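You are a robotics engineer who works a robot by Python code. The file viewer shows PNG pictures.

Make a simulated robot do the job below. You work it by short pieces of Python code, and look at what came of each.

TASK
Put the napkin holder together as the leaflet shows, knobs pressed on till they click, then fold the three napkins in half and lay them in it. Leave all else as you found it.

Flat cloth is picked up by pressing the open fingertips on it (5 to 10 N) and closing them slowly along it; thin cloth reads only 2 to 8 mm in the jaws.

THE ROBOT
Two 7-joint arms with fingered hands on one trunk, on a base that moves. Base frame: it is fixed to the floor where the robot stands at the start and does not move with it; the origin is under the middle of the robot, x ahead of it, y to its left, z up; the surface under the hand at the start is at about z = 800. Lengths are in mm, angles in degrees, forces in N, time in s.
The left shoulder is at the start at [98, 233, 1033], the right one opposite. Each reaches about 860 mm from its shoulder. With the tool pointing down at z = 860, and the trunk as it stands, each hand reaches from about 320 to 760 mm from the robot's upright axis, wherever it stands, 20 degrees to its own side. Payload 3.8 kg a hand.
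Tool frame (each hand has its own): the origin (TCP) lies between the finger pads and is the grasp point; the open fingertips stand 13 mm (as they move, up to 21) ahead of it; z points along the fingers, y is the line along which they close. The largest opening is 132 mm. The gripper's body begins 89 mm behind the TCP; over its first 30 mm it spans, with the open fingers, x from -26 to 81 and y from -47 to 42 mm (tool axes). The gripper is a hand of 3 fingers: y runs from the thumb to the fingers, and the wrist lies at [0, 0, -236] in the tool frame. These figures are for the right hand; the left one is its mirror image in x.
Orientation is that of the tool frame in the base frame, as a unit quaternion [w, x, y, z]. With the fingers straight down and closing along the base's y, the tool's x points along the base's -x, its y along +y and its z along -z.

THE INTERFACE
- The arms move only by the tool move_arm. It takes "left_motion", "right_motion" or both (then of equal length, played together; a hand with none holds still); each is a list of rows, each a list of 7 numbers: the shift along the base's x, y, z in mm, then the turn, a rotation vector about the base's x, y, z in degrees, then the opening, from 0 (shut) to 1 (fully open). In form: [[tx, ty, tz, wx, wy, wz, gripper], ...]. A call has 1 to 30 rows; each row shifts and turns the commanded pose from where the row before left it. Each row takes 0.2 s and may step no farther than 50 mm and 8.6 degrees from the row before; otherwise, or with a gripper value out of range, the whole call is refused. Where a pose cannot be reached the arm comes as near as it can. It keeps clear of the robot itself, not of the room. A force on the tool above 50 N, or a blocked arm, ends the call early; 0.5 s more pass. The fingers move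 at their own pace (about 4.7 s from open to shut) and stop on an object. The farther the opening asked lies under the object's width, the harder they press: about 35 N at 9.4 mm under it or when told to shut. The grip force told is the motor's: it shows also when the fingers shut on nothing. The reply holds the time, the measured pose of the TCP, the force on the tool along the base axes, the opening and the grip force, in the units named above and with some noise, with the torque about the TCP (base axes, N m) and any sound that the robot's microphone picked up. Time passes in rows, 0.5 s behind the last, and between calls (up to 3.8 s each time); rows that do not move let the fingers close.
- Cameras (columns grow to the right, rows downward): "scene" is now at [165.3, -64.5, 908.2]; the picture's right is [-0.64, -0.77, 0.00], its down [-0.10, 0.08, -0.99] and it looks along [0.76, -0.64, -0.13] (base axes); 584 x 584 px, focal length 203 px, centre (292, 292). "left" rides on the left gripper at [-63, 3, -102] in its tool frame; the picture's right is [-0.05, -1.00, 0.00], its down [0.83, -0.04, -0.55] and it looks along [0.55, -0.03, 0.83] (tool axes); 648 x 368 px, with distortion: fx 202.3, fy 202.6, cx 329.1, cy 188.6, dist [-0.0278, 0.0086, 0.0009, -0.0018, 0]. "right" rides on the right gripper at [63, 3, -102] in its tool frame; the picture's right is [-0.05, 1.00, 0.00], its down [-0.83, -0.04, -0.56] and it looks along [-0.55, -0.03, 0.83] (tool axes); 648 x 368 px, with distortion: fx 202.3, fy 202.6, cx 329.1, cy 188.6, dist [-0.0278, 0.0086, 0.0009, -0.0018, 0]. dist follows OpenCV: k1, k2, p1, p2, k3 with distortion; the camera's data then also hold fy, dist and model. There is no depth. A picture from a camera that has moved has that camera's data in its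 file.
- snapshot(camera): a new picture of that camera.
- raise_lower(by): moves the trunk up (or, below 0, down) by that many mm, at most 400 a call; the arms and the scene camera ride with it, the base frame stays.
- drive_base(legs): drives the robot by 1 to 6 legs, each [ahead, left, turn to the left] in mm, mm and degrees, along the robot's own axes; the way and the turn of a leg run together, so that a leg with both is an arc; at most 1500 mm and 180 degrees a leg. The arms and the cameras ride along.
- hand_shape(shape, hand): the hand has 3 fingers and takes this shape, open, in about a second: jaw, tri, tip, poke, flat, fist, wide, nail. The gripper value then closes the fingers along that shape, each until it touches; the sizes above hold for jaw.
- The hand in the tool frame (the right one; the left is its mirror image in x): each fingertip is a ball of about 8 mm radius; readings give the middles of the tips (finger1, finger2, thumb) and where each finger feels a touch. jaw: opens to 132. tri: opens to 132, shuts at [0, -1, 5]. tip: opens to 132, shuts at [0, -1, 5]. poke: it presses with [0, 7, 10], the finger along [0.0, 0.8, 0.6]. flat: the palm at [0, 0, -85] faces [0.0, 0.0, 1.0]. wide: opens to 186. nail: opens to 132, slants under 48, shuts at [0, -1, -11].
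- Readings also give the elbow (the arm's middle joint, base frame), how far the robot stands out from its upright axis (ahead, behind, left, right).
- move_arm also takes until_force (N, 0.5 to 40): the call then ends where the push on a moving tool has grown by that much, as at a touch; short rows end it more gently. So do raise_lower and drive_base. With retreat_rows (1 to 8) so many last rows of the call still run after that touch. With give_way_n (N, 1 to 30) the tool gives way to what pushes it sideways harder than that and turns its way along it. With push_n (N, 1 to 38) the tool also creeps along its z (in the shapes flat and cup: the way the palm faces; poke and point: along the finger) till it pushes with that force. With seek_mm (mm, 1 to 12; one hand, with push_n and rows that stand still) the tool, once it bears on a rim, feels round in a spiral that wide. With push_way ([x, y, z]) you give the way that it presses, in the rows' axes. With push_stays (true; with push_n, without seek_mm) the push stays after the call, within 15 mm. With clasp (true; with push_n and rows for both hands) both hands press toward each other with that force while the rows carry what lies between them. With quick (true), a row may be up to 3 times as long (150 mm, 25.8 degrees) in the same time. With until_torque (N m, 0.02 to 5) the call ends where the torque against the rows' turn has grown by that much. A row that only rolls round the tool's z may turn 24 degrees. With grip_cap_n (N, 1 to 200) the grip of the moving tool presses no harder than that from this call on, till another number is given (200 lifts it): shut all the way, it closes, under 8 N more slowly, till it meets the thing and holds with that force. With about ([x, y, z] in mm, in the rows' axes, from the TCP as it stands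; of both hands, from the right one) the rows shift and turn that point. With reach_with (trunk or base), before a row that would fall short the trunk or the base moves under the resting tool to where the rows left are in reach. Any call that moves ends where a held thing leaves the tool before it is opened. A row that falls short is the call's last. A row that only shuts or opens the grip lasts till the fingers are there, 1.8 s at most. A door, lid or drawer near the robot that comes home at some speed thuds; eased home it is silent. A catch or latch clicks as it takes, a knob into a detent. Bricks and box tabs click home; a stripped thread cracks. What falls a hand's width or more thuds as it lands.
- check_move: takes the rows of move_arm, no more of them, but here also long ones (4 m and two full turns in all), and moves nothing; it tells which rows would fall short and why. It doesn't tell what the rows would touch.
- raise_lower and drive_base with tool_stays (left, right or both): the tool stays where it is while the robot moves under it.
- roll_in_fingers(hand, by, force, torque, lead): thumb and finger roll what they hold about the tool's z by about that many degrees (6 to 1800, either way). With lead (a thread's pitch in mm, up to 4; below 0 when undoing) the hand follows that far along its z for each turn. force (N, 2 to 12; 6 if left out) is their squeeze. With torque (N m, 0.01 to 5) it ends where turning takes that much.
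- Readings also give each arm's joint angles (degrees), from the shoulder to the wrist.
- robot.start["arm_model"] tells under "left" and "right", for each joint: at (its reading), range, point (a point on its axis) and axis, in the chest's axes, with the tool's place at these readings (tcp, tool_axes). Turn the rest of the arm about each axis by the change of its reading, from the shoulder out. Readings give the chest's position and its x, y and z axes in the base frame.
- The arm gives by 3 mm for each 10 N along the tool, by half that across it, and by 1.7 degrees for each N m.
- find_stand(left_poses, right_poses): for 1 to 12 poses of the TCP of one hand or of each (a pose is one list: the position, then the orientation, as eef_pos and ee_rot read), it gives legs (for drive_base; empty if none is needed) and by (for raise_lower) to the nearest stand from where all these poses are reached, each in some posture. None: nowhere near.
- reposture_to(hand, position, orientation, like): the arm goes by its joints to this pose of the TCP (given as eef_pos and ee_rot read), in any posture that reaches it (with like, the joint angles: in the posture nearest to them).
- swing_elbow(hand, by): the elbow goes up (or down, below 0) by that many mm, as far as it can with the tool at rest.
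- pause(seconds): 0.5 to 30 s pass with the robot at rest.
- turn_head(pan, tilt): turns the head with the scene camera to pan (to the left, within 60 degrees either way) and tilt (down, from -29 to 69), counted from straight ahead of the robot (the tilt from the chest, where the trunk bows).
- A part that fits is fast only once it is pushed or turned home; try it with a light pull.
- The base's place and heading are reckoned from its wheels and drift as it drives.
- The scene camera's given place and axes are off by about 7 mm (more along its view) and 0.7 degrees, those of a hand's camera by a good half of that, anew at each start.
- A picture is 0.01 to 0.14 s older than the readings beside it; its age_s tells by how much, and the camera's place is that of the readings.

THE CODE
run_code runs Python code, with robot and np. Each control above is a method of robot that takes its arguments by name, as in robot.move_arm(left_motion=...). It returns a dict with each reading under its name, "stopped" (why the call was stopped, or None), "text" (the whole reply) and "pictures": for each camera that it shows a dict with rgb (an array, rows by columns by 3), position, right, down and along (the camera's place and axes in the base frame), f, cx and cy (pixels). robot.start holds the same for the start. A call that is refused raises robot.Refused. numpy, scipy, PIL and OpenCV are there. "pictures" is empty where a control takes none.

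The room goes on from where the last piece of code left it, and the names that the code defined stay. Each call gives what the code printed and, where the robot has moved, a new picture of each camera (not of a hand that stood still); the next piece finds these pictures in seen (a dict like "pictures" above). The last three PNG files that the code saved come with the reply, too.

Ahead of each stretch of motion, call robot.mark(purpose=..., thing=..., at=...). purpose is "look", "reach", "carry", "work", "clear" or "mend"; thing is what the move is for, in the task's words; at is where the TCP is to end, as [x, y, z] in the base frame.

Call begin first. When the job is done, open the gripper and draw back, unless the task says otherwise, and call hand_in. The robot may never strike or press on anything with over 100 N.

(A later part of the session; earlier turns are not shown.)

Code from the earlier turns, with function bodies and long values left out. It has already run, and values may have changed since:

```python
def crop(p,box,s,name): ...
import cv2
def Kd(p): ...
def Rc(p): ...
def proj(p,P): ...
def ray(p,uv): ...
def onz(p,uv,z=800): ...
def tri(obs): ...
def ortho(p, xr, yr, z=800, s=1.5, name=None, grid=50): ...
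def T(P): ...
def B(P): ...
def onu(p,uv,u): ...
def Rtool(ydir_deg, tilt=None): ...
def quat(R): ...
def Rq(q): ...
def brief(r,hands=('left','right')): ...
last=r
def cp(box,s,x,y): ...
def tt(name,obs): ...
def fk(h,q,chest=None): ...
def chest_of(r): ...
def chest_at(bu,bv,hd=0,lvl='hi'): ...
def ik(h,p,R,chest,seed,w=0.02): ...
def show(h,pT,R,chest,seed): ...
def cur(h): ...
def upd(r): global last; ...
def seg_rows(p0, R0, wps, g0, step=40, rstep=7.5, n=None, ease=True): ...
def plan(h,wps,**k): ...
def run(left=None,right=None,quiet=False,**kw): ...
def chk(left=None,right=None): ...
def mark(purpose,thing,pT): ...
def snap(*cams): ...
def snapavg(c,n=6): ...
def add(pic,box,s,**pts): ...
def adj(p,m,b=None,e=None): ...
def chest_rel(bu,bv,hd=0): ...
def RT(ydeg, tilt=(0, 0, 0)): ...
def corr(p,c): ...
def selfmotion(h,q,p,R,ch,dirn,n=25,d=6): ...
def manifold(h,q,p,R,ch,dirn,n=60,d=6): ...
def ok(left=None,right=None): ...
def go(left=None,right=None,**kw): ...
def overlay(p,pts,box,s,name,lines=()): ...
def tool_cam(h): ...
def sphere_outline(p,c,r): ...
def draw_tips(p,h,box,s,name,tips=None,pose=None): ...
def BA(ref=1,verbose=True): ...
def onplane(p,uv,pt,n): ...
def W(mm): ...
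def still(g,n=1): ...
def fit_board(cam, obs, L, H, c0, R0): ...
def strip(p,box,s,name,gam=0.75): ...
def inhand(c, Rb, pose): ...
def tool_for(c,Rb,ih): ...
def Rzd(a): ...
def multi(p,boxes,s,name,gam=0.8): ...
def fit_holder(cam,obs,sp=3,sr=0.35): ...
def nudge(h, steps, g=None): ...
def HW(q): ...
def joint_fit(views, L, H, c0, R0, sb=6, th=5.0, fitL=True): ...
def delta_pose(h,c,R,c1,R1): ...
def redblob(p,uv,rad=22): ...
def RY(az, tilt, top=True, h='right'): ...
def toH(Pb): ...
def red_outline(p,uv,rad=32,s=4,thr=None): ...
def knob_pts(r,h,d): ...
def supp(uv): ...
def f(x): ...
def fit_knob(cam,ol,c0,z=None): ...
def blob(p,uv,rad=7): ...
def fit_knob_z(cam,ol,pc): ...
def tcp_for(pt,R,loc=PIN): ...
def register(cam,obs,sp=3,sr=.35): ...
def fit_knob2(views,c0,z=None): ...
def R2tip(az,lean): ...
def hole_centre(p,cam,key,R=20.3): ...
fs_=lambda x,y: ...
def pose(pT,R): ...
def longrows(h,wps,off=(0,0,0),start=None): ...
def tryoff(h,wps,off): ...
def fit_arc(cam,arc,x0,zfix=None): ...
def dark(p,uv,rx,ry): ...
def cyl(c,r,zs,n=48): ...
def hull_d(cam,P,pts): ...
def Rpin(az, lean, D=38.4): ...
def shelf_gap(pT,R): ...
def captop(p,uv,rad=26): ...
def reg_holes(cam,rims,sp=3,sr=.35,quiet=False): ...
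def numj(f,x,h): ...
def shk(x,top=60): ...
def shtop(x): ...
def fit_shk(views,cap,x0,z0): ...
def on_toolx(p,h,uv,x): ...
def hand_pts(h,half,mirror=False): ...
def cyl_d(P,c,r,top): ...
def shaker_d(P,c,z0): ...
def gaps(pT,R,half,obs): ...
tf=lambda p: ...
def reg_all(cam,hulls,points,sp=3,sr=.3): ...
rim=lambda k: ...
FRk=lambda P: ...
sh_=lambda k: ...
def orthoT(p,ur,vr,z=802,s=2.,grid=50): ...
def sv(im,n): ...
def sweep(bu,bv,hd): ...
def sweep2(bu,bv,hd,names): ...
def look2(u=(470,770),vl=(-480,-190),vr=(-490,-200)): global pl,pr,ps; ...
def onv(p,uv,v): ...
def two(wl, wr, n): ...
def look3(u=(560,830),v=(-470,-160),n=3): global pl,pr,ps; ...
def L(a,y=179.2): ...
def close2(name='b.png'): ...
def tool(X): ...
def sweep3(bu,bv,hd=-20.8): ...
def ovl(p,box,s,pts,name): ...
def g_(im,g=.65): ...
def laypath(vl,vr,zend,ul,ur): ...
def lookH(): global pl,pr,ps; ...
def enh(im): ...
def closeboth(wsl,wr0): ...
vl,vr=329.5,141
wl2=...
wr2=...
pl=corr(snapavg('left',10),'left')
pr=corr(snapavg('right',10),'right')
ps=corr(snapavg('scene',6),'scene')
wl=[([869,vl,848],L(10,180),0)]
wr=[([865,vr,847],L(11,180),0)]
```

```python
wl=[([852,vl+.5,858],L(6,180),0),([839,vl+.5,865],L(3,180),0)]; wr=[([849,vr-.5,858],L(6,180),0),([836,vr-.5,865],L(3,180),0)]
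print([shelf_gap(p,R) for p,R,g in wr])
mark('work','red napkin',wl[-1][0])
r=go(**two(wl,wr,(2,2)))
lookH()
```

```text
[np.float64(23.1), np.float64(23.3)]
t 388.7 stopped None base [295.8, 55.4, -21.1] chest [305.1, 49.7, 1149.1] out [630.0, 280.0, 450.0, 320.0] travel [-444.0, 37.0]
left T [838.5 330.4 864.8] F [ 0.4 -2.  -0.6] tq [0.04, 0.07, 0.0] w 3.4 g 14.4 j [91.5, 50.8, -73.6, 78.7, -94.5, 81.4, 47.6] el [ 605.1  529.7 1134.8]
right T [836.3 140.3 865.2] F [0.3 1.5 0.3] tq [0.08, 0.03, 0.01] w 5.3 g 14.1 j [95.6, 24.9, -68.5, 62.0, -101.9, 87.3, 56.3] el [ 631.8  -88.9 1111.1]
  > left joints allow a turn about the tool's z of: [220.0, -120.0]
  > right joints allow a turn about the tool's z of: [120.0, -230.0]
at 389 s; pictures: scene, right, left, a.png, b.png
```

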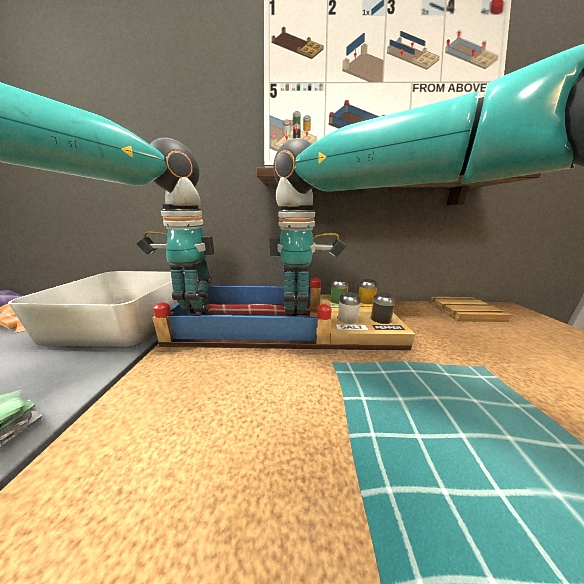

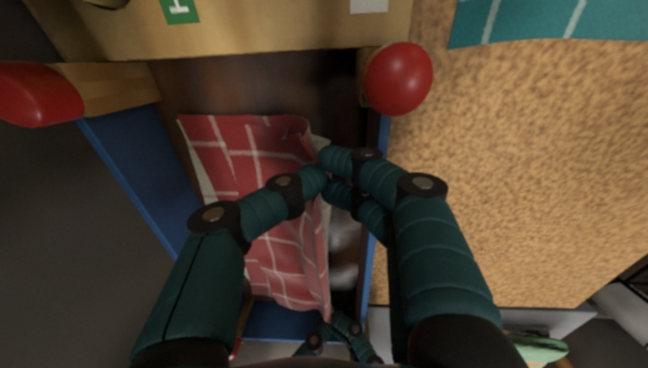

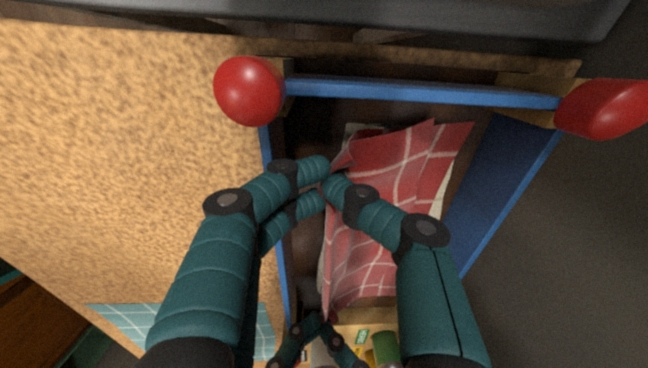

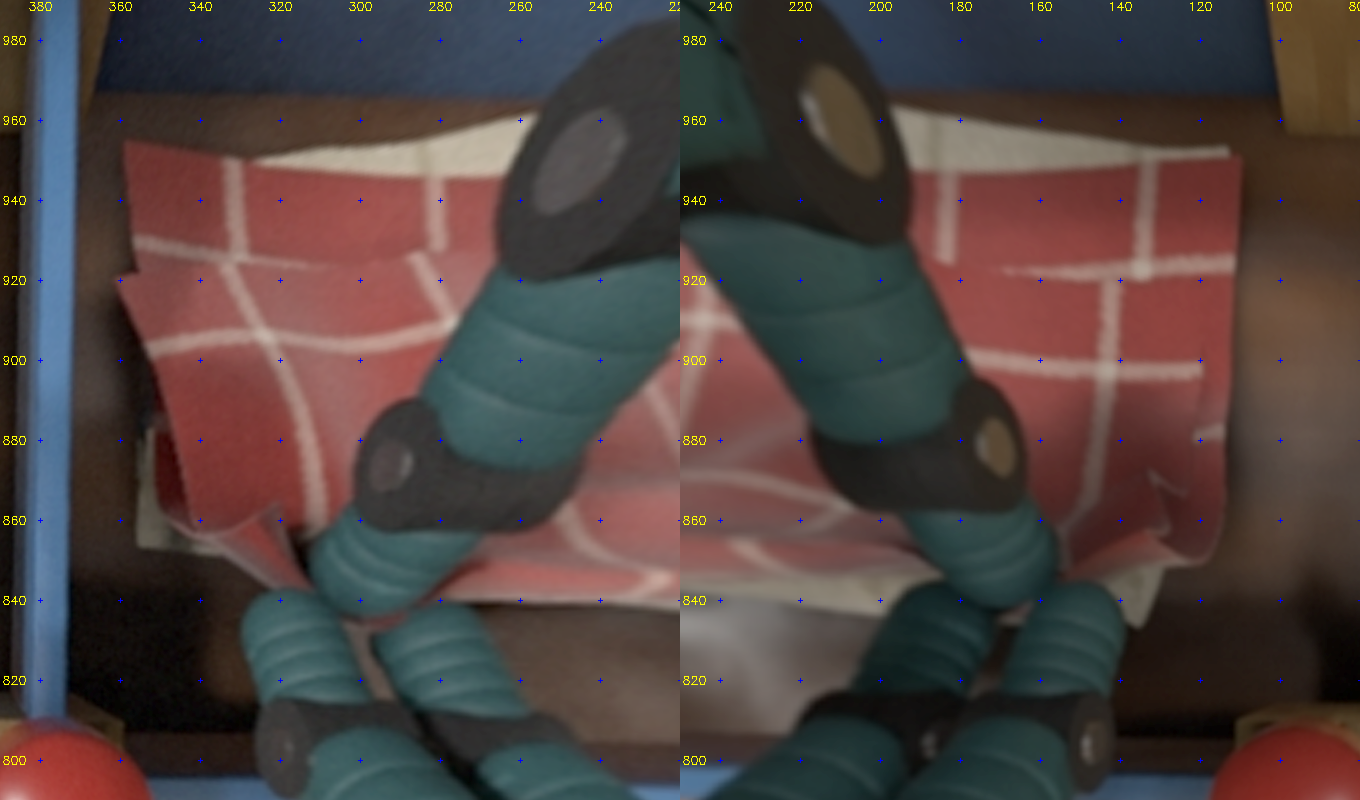

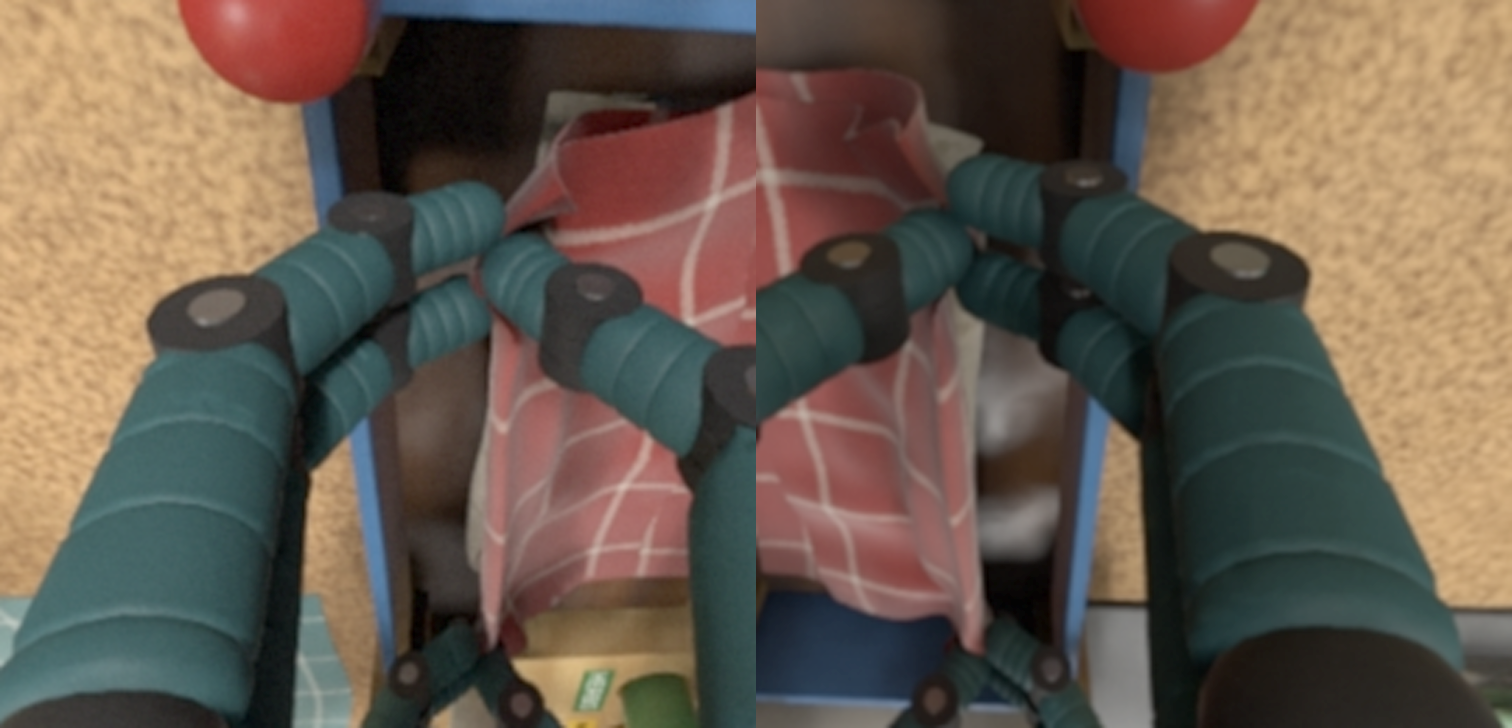

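```python
wl=[([872,vl+.5,896],L(13,180),0),([915,vl+.5,926],L(22,180),0),([944,vl+.5,933],L(27,180),0)]
wr=[([869,vr-.5,896],L(18,180),0),([912,vr-.5,926],L(33,180),0),([939,vr-.5,933],L(41,180),0)]
print([shelf_gap(p,R) for p,R,g in wr])
mark('mend','red napkin',wl[-1][0])
r=go(**two(wl,wr,(2,3,2)))
def lookB():
    global pl,pr,ps
    pl=corr(snapavg('left',4),'left'); pr=corr(snapavg('right',4),'right'); ps=corr(snapavg('scene',3),'scene')
    sv(np.hstack([g_(cv2.resize(pl['rgb'][80:240,220:370],None,fx=5,fy=5,interpolation=cv2.INTER_CUBIC),.7),g_(cv2.resize(pr['rgb'][80:240,295:455],None,fx=5,fy=5,interpolation=cv2.INTER_CUBIC),.65)]),'b.png')
    strip(ps,(170,240,350,335),7,'c.png',gam=.9)
lookB()
```

```text
[np.float64(40.1), np.float64(33.5), np.float64(29.8)]
t 390.7 stopped None base [295.8, 55.4, -21.1] chest [304.9, 49.7, 1149.1] out [720.0, 280.0, 440.0, 330.0] travel [-444.0, 37.0]
left T [944.4 329.5 933.6] F [ 0.1 -1.5  0. ] tq [0.05, 0.04, 0.02] w 3.4 g 14.0 j [95.6, 50.7, -72.3, 75.6, -109.7, 69.4, 49.2] el [ 609.6  523.8 1155.9]
right T [938.9 140.9 933. ] F [ 0.1 -0.7  1.2] tq [0.28, 0.05, 0.22] w 5.3 g 13.6 j [98.4, 30.4, -74.9, 75.6, -132.8, 71.6, 74.1] el [ 632.3 -113.3 1133. ]
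  > left joints allow a turn about the tool's z of: [220.0, -130.0]
  > right joints allow a turn about the tool's z of: [120.0, -260.0]
at 391 s; pictures: scene, right, left, b.png, c.png
```

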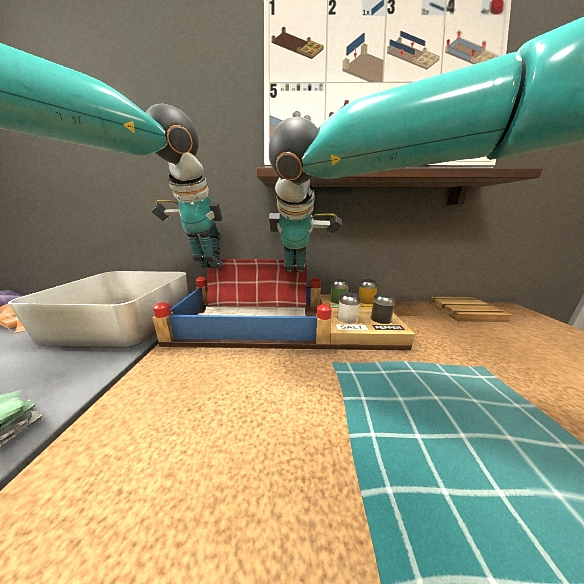

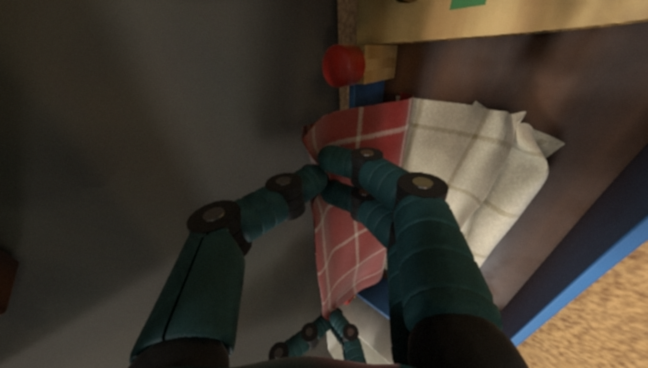

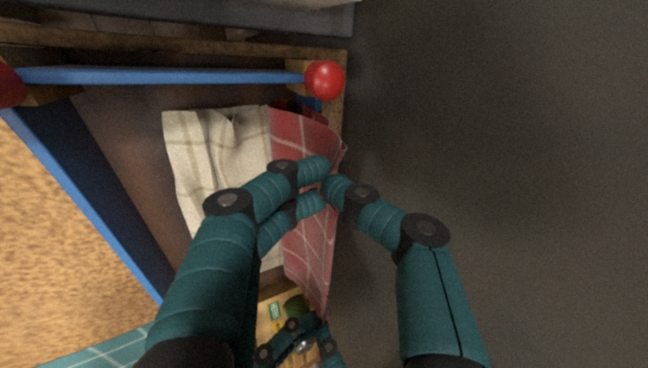

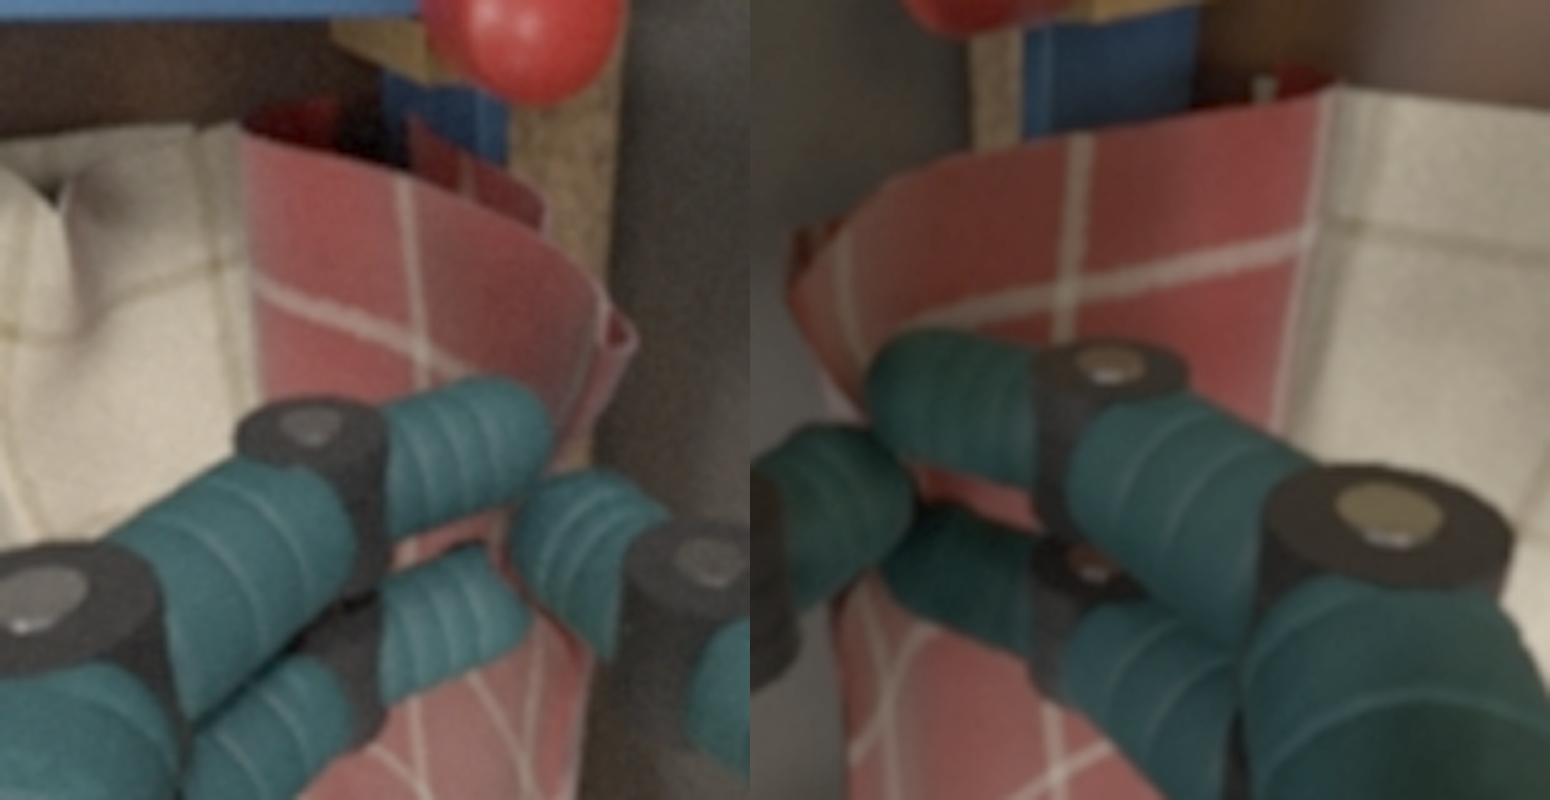

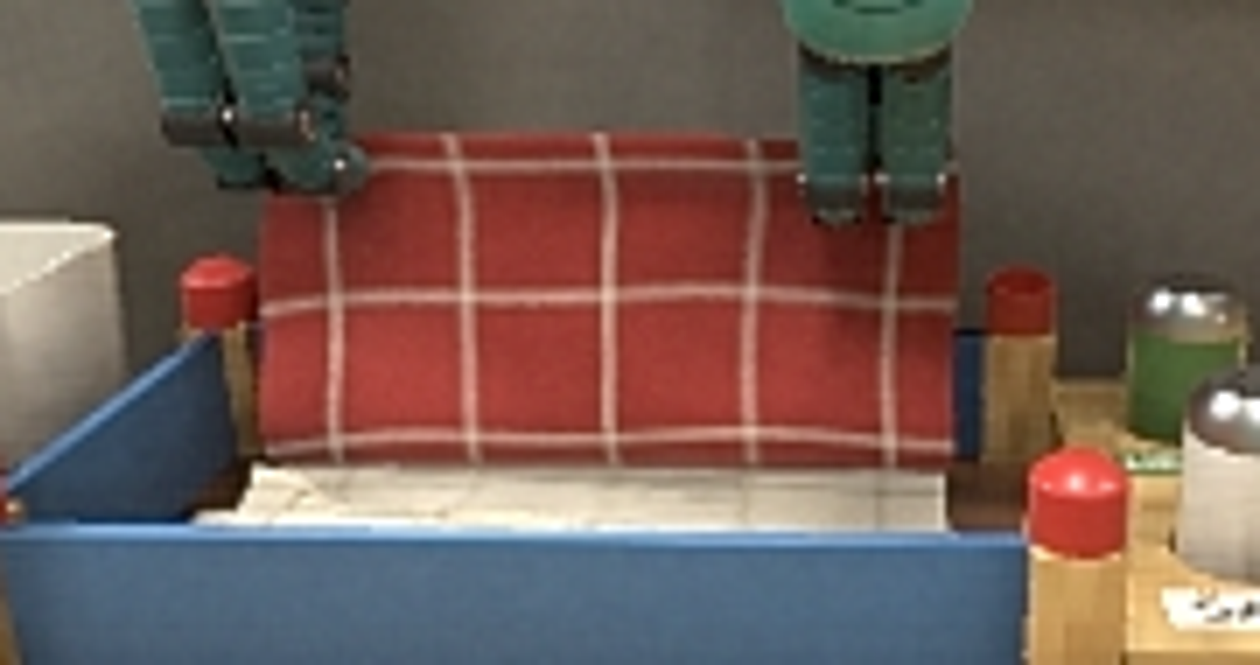

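```python
wl=[([935,vl+.5,920],L(25,180),0),([908,vl+.5,894],L(20,180),0),([880,vl+.5,868],L(14,180),0),([860,vl+.5,854],L(9,180),0)]
wr=[([931,vr-.5,920],L(37,180),0),([905,vr-.5,894],L(27,180),0),([877,vr-.5,868],L(17,180),0),([857,vr-.5,854],L(9,180),0)]
print([shelf_gap(p,R) for p,R,g in wr])
mark('carry','red napkin',wl[-1][0])
r=go(**two(wl,wr,(2,2,2,2)))
lookH()
```

```text
[np.float64(32.8), np.float64(37.3), np.float64(37.3), np.float64(28.1)]
t 393.1 stopped None base [295.8, 55.4, -21.1] chest [305.0, 49.7, 1149.1] out [650.0, 280.0, 450.0, 320.0] travel [-444.0, 37.0]
left T [859.7 329.7 853.7] F [-0.  -1.6 -0.1] tq [0.03, -0.01, -0.01] w 3.4 g 14.1 j [89.9, 50.4, -73.3, 79.1, -100.3, 76.6, 48.8] el [ 604.3  531.4 1126.1]
right T [856.9 140.6 853.8] F [0.4 0.9 0.1] tq [0.12, 0.02, 0.03] w 5.3 g 14.7 j [94.8, 24.9, -69.9, 62.7, -106.7, 82.4, 57.7] el [ 630.3  -90.6 1105.8]
  > left joints allow a turn about the tool's z of: [220.0, -120.0]
  > right joints allow a turn about the tool's z of: [120.0, -230.0]
at 393 s; pictures: scene, right, left, a.png, b.png
```

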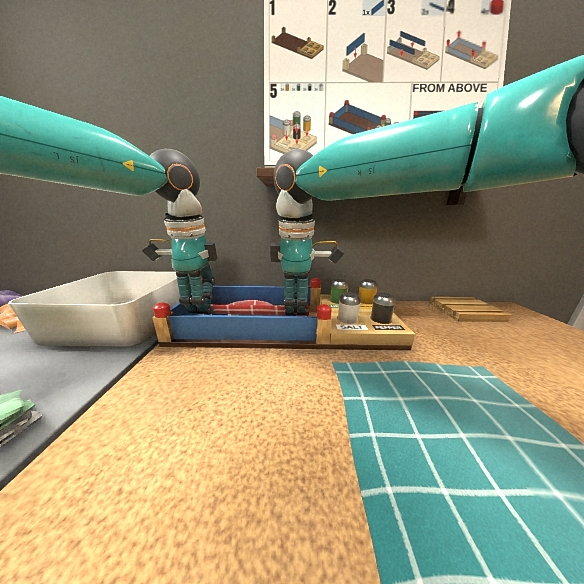

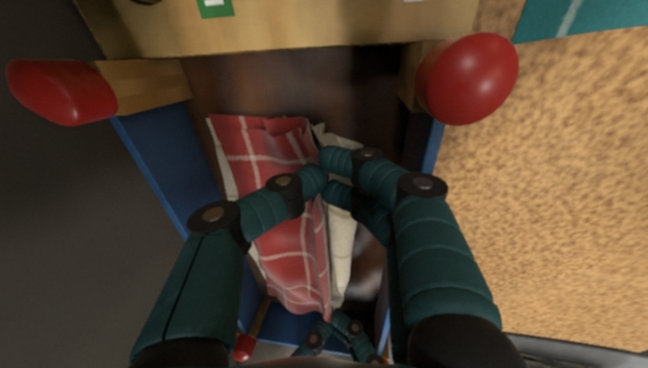

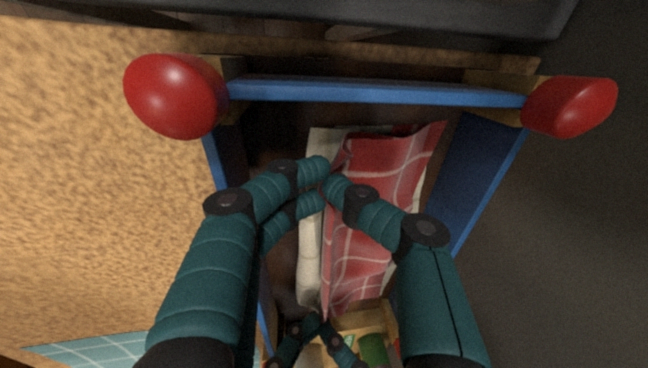

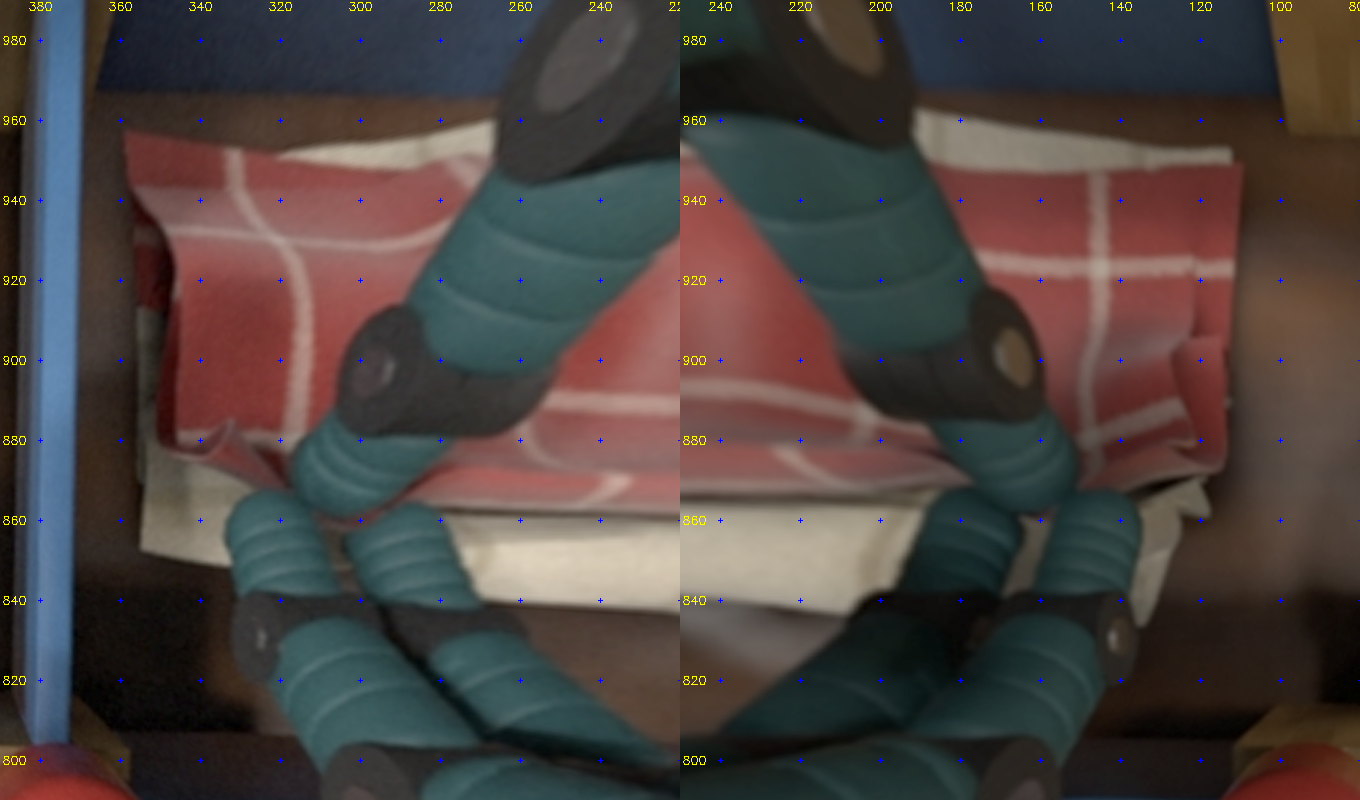

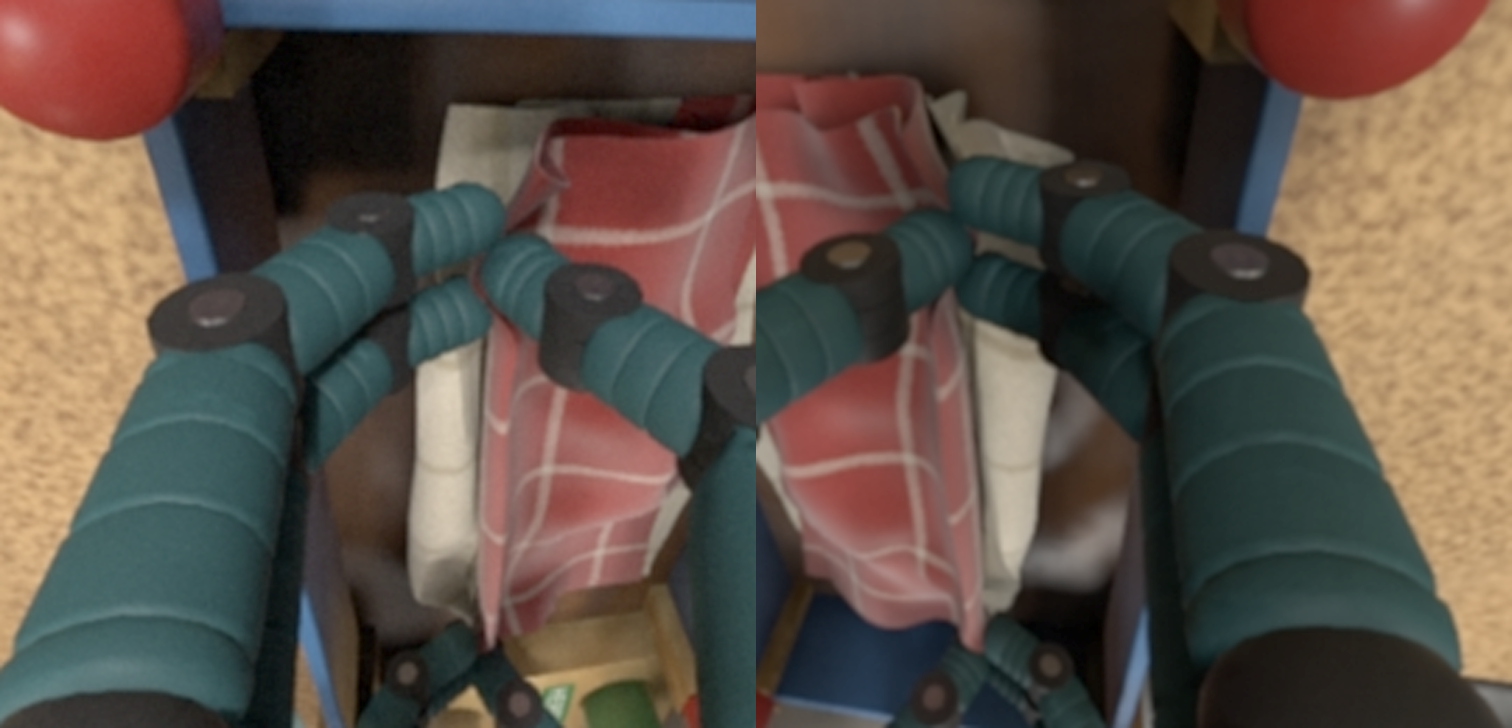

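```python
wl=[([848,vl+.5,858],L(7,180),0)]; wr=[([845,vr-.5,858],L(7,180),0)]
mark('carry','red napkin',wl[-1][0])
r=go(**two(wl,wr,(2,)),quiet=True)
wl=[([849,vl,863],L(6,180),W(16)),([848,vl,874],L(6,180),W(28)),([840,vl-2,900],L(8,180),W(42))]
wr=[([846,vr,863],L(6,180),W(16)),([845,vr,874],L(7,180),W(28)),([836,vr,900],L(10,180),W(42))]
print([shelf_gap(p,R) for p,R,g in wr])
mark('clear','red napkin',wl[-1][0])
r=go(**two(wl,wr,(3,2,2)))
def lookF():
    global pl,pr,ps
    pl=corr(snapavg('left',6),'left'); pr=corr(snapavg('right',6),'right'); ps=corr(snapavg('scene',4),'scene')
    a=orthoT(pl,(800,980),(60,410),z=820,s=3.8,grid=20); b=orthoT(pr,(800,980),(60,410),z=820,s=3.8,grid=20)
    sv(np.vstack([g_(a,.75),g_(b,.75)]),'a.png')
    strip(ps,(170,270,350,340),7,'b.png',gam=.9)
lookF()
```

```text
[np.float64(25.5), np.float64(29.2), np.float64(45.0)]
t 395.9 stopped None base [295.8, 55.4, -21.1] chest [305.1, 49.8, 1149.0] out [640.0, 280.0, 460.0, 320.0] travel [-444.0, 37.0]
left T [839.8 328.6 900.1] F [0.2 0.4 0.1] tq [-0.04, 0.06, -0.01] w 41.0 g 0.0 j [93.0, 54.0, -71.3, 85.2, -96.9, 82.1, 51.7] el [ 598.8  543.4 1150. ]
right T [836.  141.2 900.2] F [ 0.1 -0.3  0.1] tq [0.05, 0.02, 0.0] w 41.6 g 0.0 j [97.5, 29.1, -68.6, 72.7, -105.5, 87.2, 63.6] el [ 632.5 -108.  1129. ]
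  > left joints allow a turn about the tool's z of: [220.0, -120.0]
  > right joints allow a turn about the tool's z of: [110.0, -230.0]
at 396 s; pictures: scene, right, left, a.png, b.png
```

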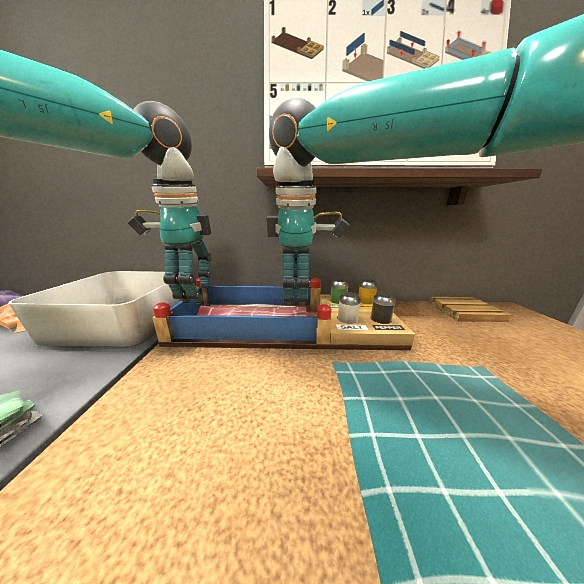

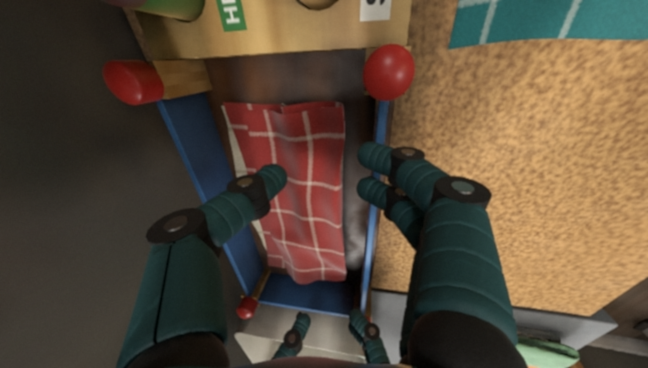

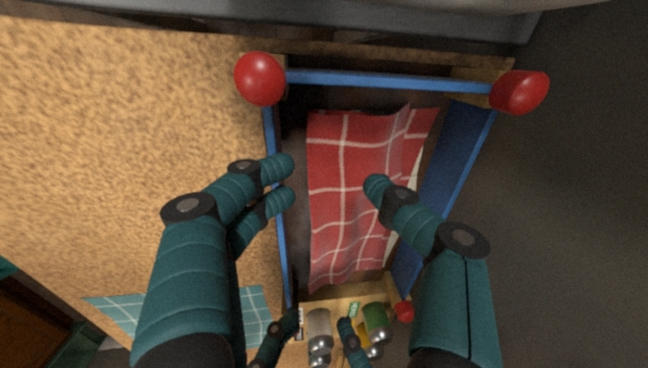

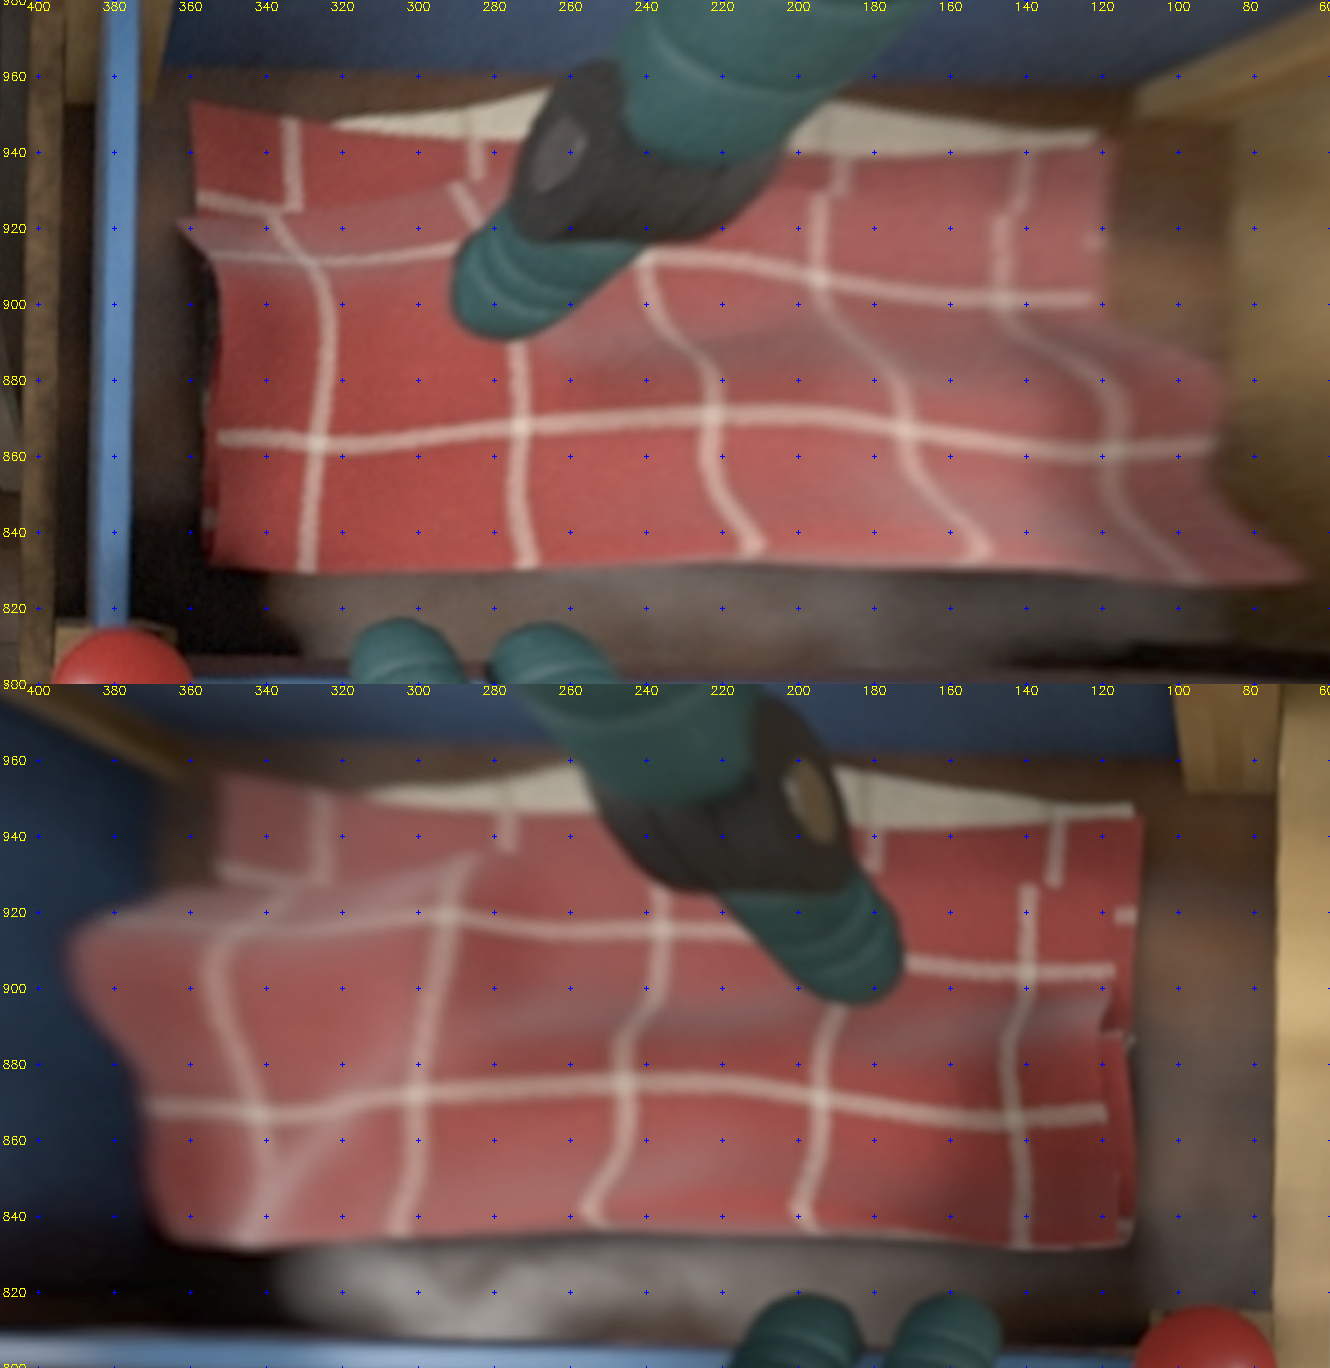

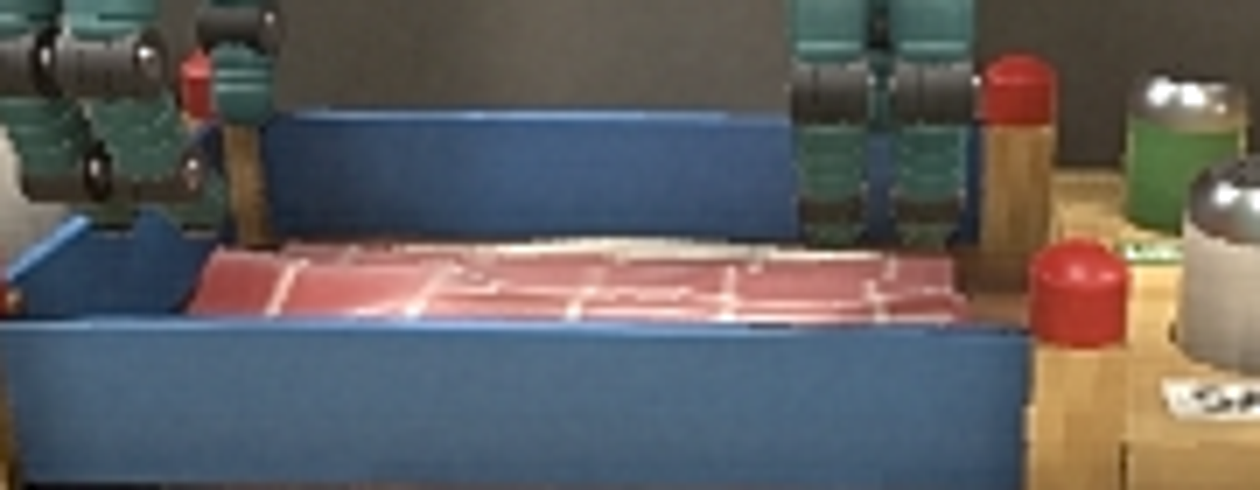

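```python
wl=[([765,315,912],L(5,180),W(52)),([690,220,905],L(1,179),W(52)),([648,85,880],L(0,178.7),W(52)),([640,49,858],L(0,178.7),W(52))]
wr=[([760,127,912],L(6,180),W(52)),([685,30,905],L(1,179),W(52)),([642,-106,880],L(0,178.7),W(52)),([634,-142,858],L(0,178.7),W(52))]
mark('reach','teal napkin',[640,49,815])
r=go(**two(wl,wr,(3,3,4,2)))
pl=corr(snapavg('left',4),'left'); pr=corr(snapavg('right',4),'right'); ps=corr(snapavg('scene',3),'scene')
sv(np.hstack([orthoT(pl,(475,775),(-60,100),s=3.6,grid=20),orthoT(pr,(475,775),(-195,-35),s=3.6,grid=20)]),'a.png')
```

```text
t 398.8 stopped None base [295.8, 55.4, -21.1] chest [304.7, 49.6, 1149.3] out [460.0, 280.0, 300.0, 600.0] travel [-444.0, 37.0]
left T [639.6  48.4 858.4] F [ 0.2 -0.2  0. ] tq [0.06, 0.04, 0.01] w 51.1 g 0.1 j [99.4, 18.0, -77.3, 91.5, -97.1, 86.5, 92.6] el [ 633.2  345.7 1118. ]
right T [ 634.4 -142.5  858.1] F [ 0.1 -0.4  0.1] tq [0.07, 0.02, 0.0] w 51.1 g 0.0 j [68.4, 84.7, -60.8, 125.7, -95.7, 78.8, 59.9] el [ 454.6 -375.  1153.9]
  > left joints allow a turn about the tool's z of: [260.0, -80.0]
  > right joints allow a turn about the tool's z of: [110.0, -230.0]
at 399 s; pictures: scene, right, left, a.png
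```

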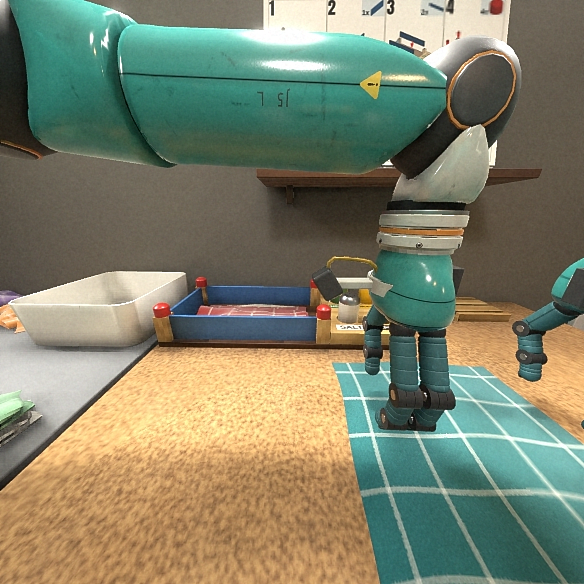

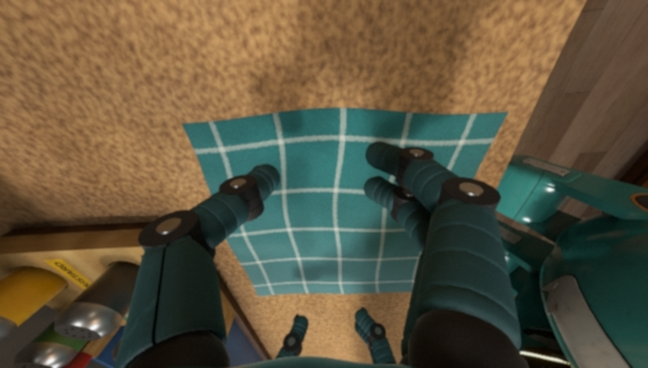

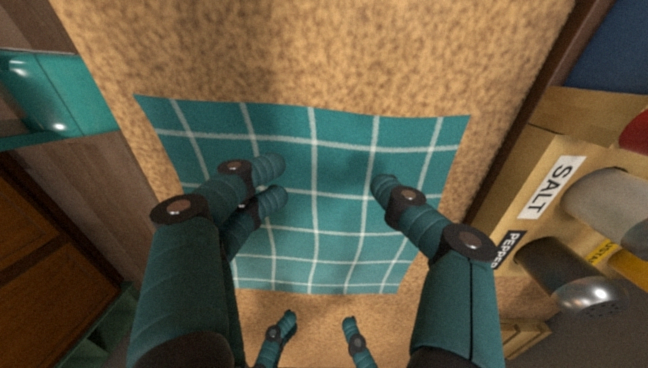

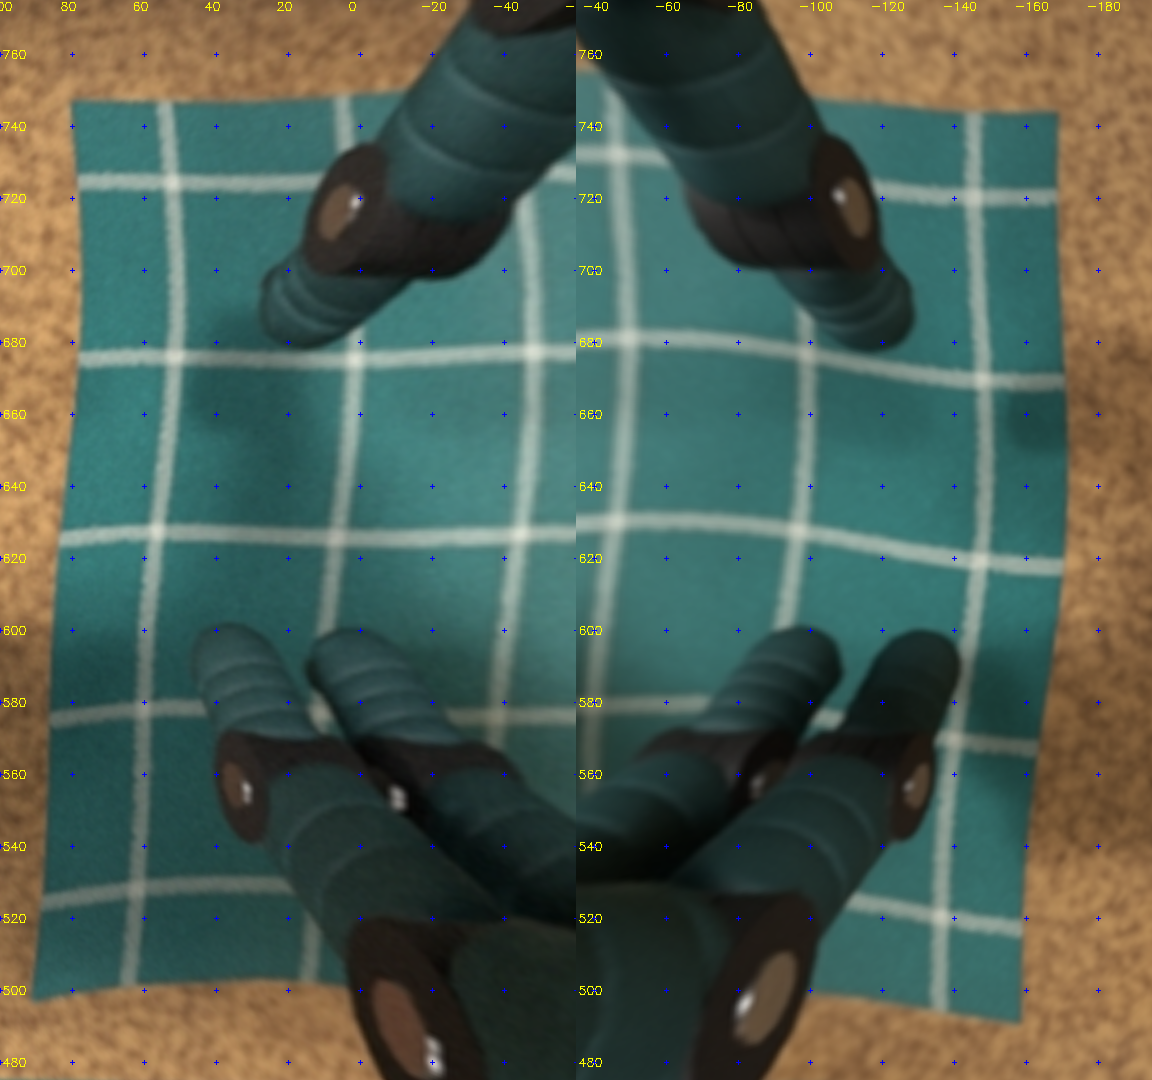

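```python
wl=[([638,51,819.5],None,W(52))]; wr=[([634,-139.5,819.5],None,W(52))]
mark('reach','teal napkin',[638,51,815])
r=go(**two(wl,wr,(3,)),quiet=True)
mark('work','teal napkin',[638,51,813])
r=closeboth([52,52,52,48,44,40,36,32,28,24,20,16,12,6,0,0],99)
print(last['left_fingertips'],last['right_fingertips'])
look3(u=(470,770),v=(-200,100)); close2()
```

```text
t 401.7 stopped stopped in row 6 (left hand): the held thing left the tool; the commanded pose is now the measured one base [295.9, 55.4, -21.1] chest [304.6, 50.1, 1149.3] out [450.0, 280.0, 310.0, 590.0] travel [-444.0, 37.0]
left T [635.7  50.7 814.6] F [0.4 0.6 4.2] tq [-0.01, 0.11, -0.01] w 39.5 g 0.0 j [95.5, 16.9, -80.3, 89.9, -100.5, 83.0, 91.5] el [ 628.6  346.3 1093. ]
right T [ 632.2 -137.8  814.8] F [-1.  -1.   4.2] tq [0.04, -0.06, 0.01] w 37.4 g 0.0 j [64.6, 80.6, -63.3, 123.6, -101.7, 76.3, 61.0] el [ 462.2 -369.9 1127.9]
  > left_mean force: [-1.02, 1.31, 4.95]
  > right_mean force: [-1.36, -0.48, 5.08]
  > left joints allow a turn about the tool's z of: [260.0, -80.0]
  > right joints allow a turn about the tool's z of: [110.0, -230.0]
  > stopped in row 6 (left hand): the held thing left the tool; the commanded pose is now the measured one
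[[-12.2, 28.8, 4.6], [12.0, 26.2, 5.0], [0.2, -28.0, 3.7]] [[12.1, 25.6, 4.2], [-11.9, 26.8, 5.2], [-0.3, -24.8, 3.4]]
at 402 s; pictures: scene, right, left, a.png, b.png
```

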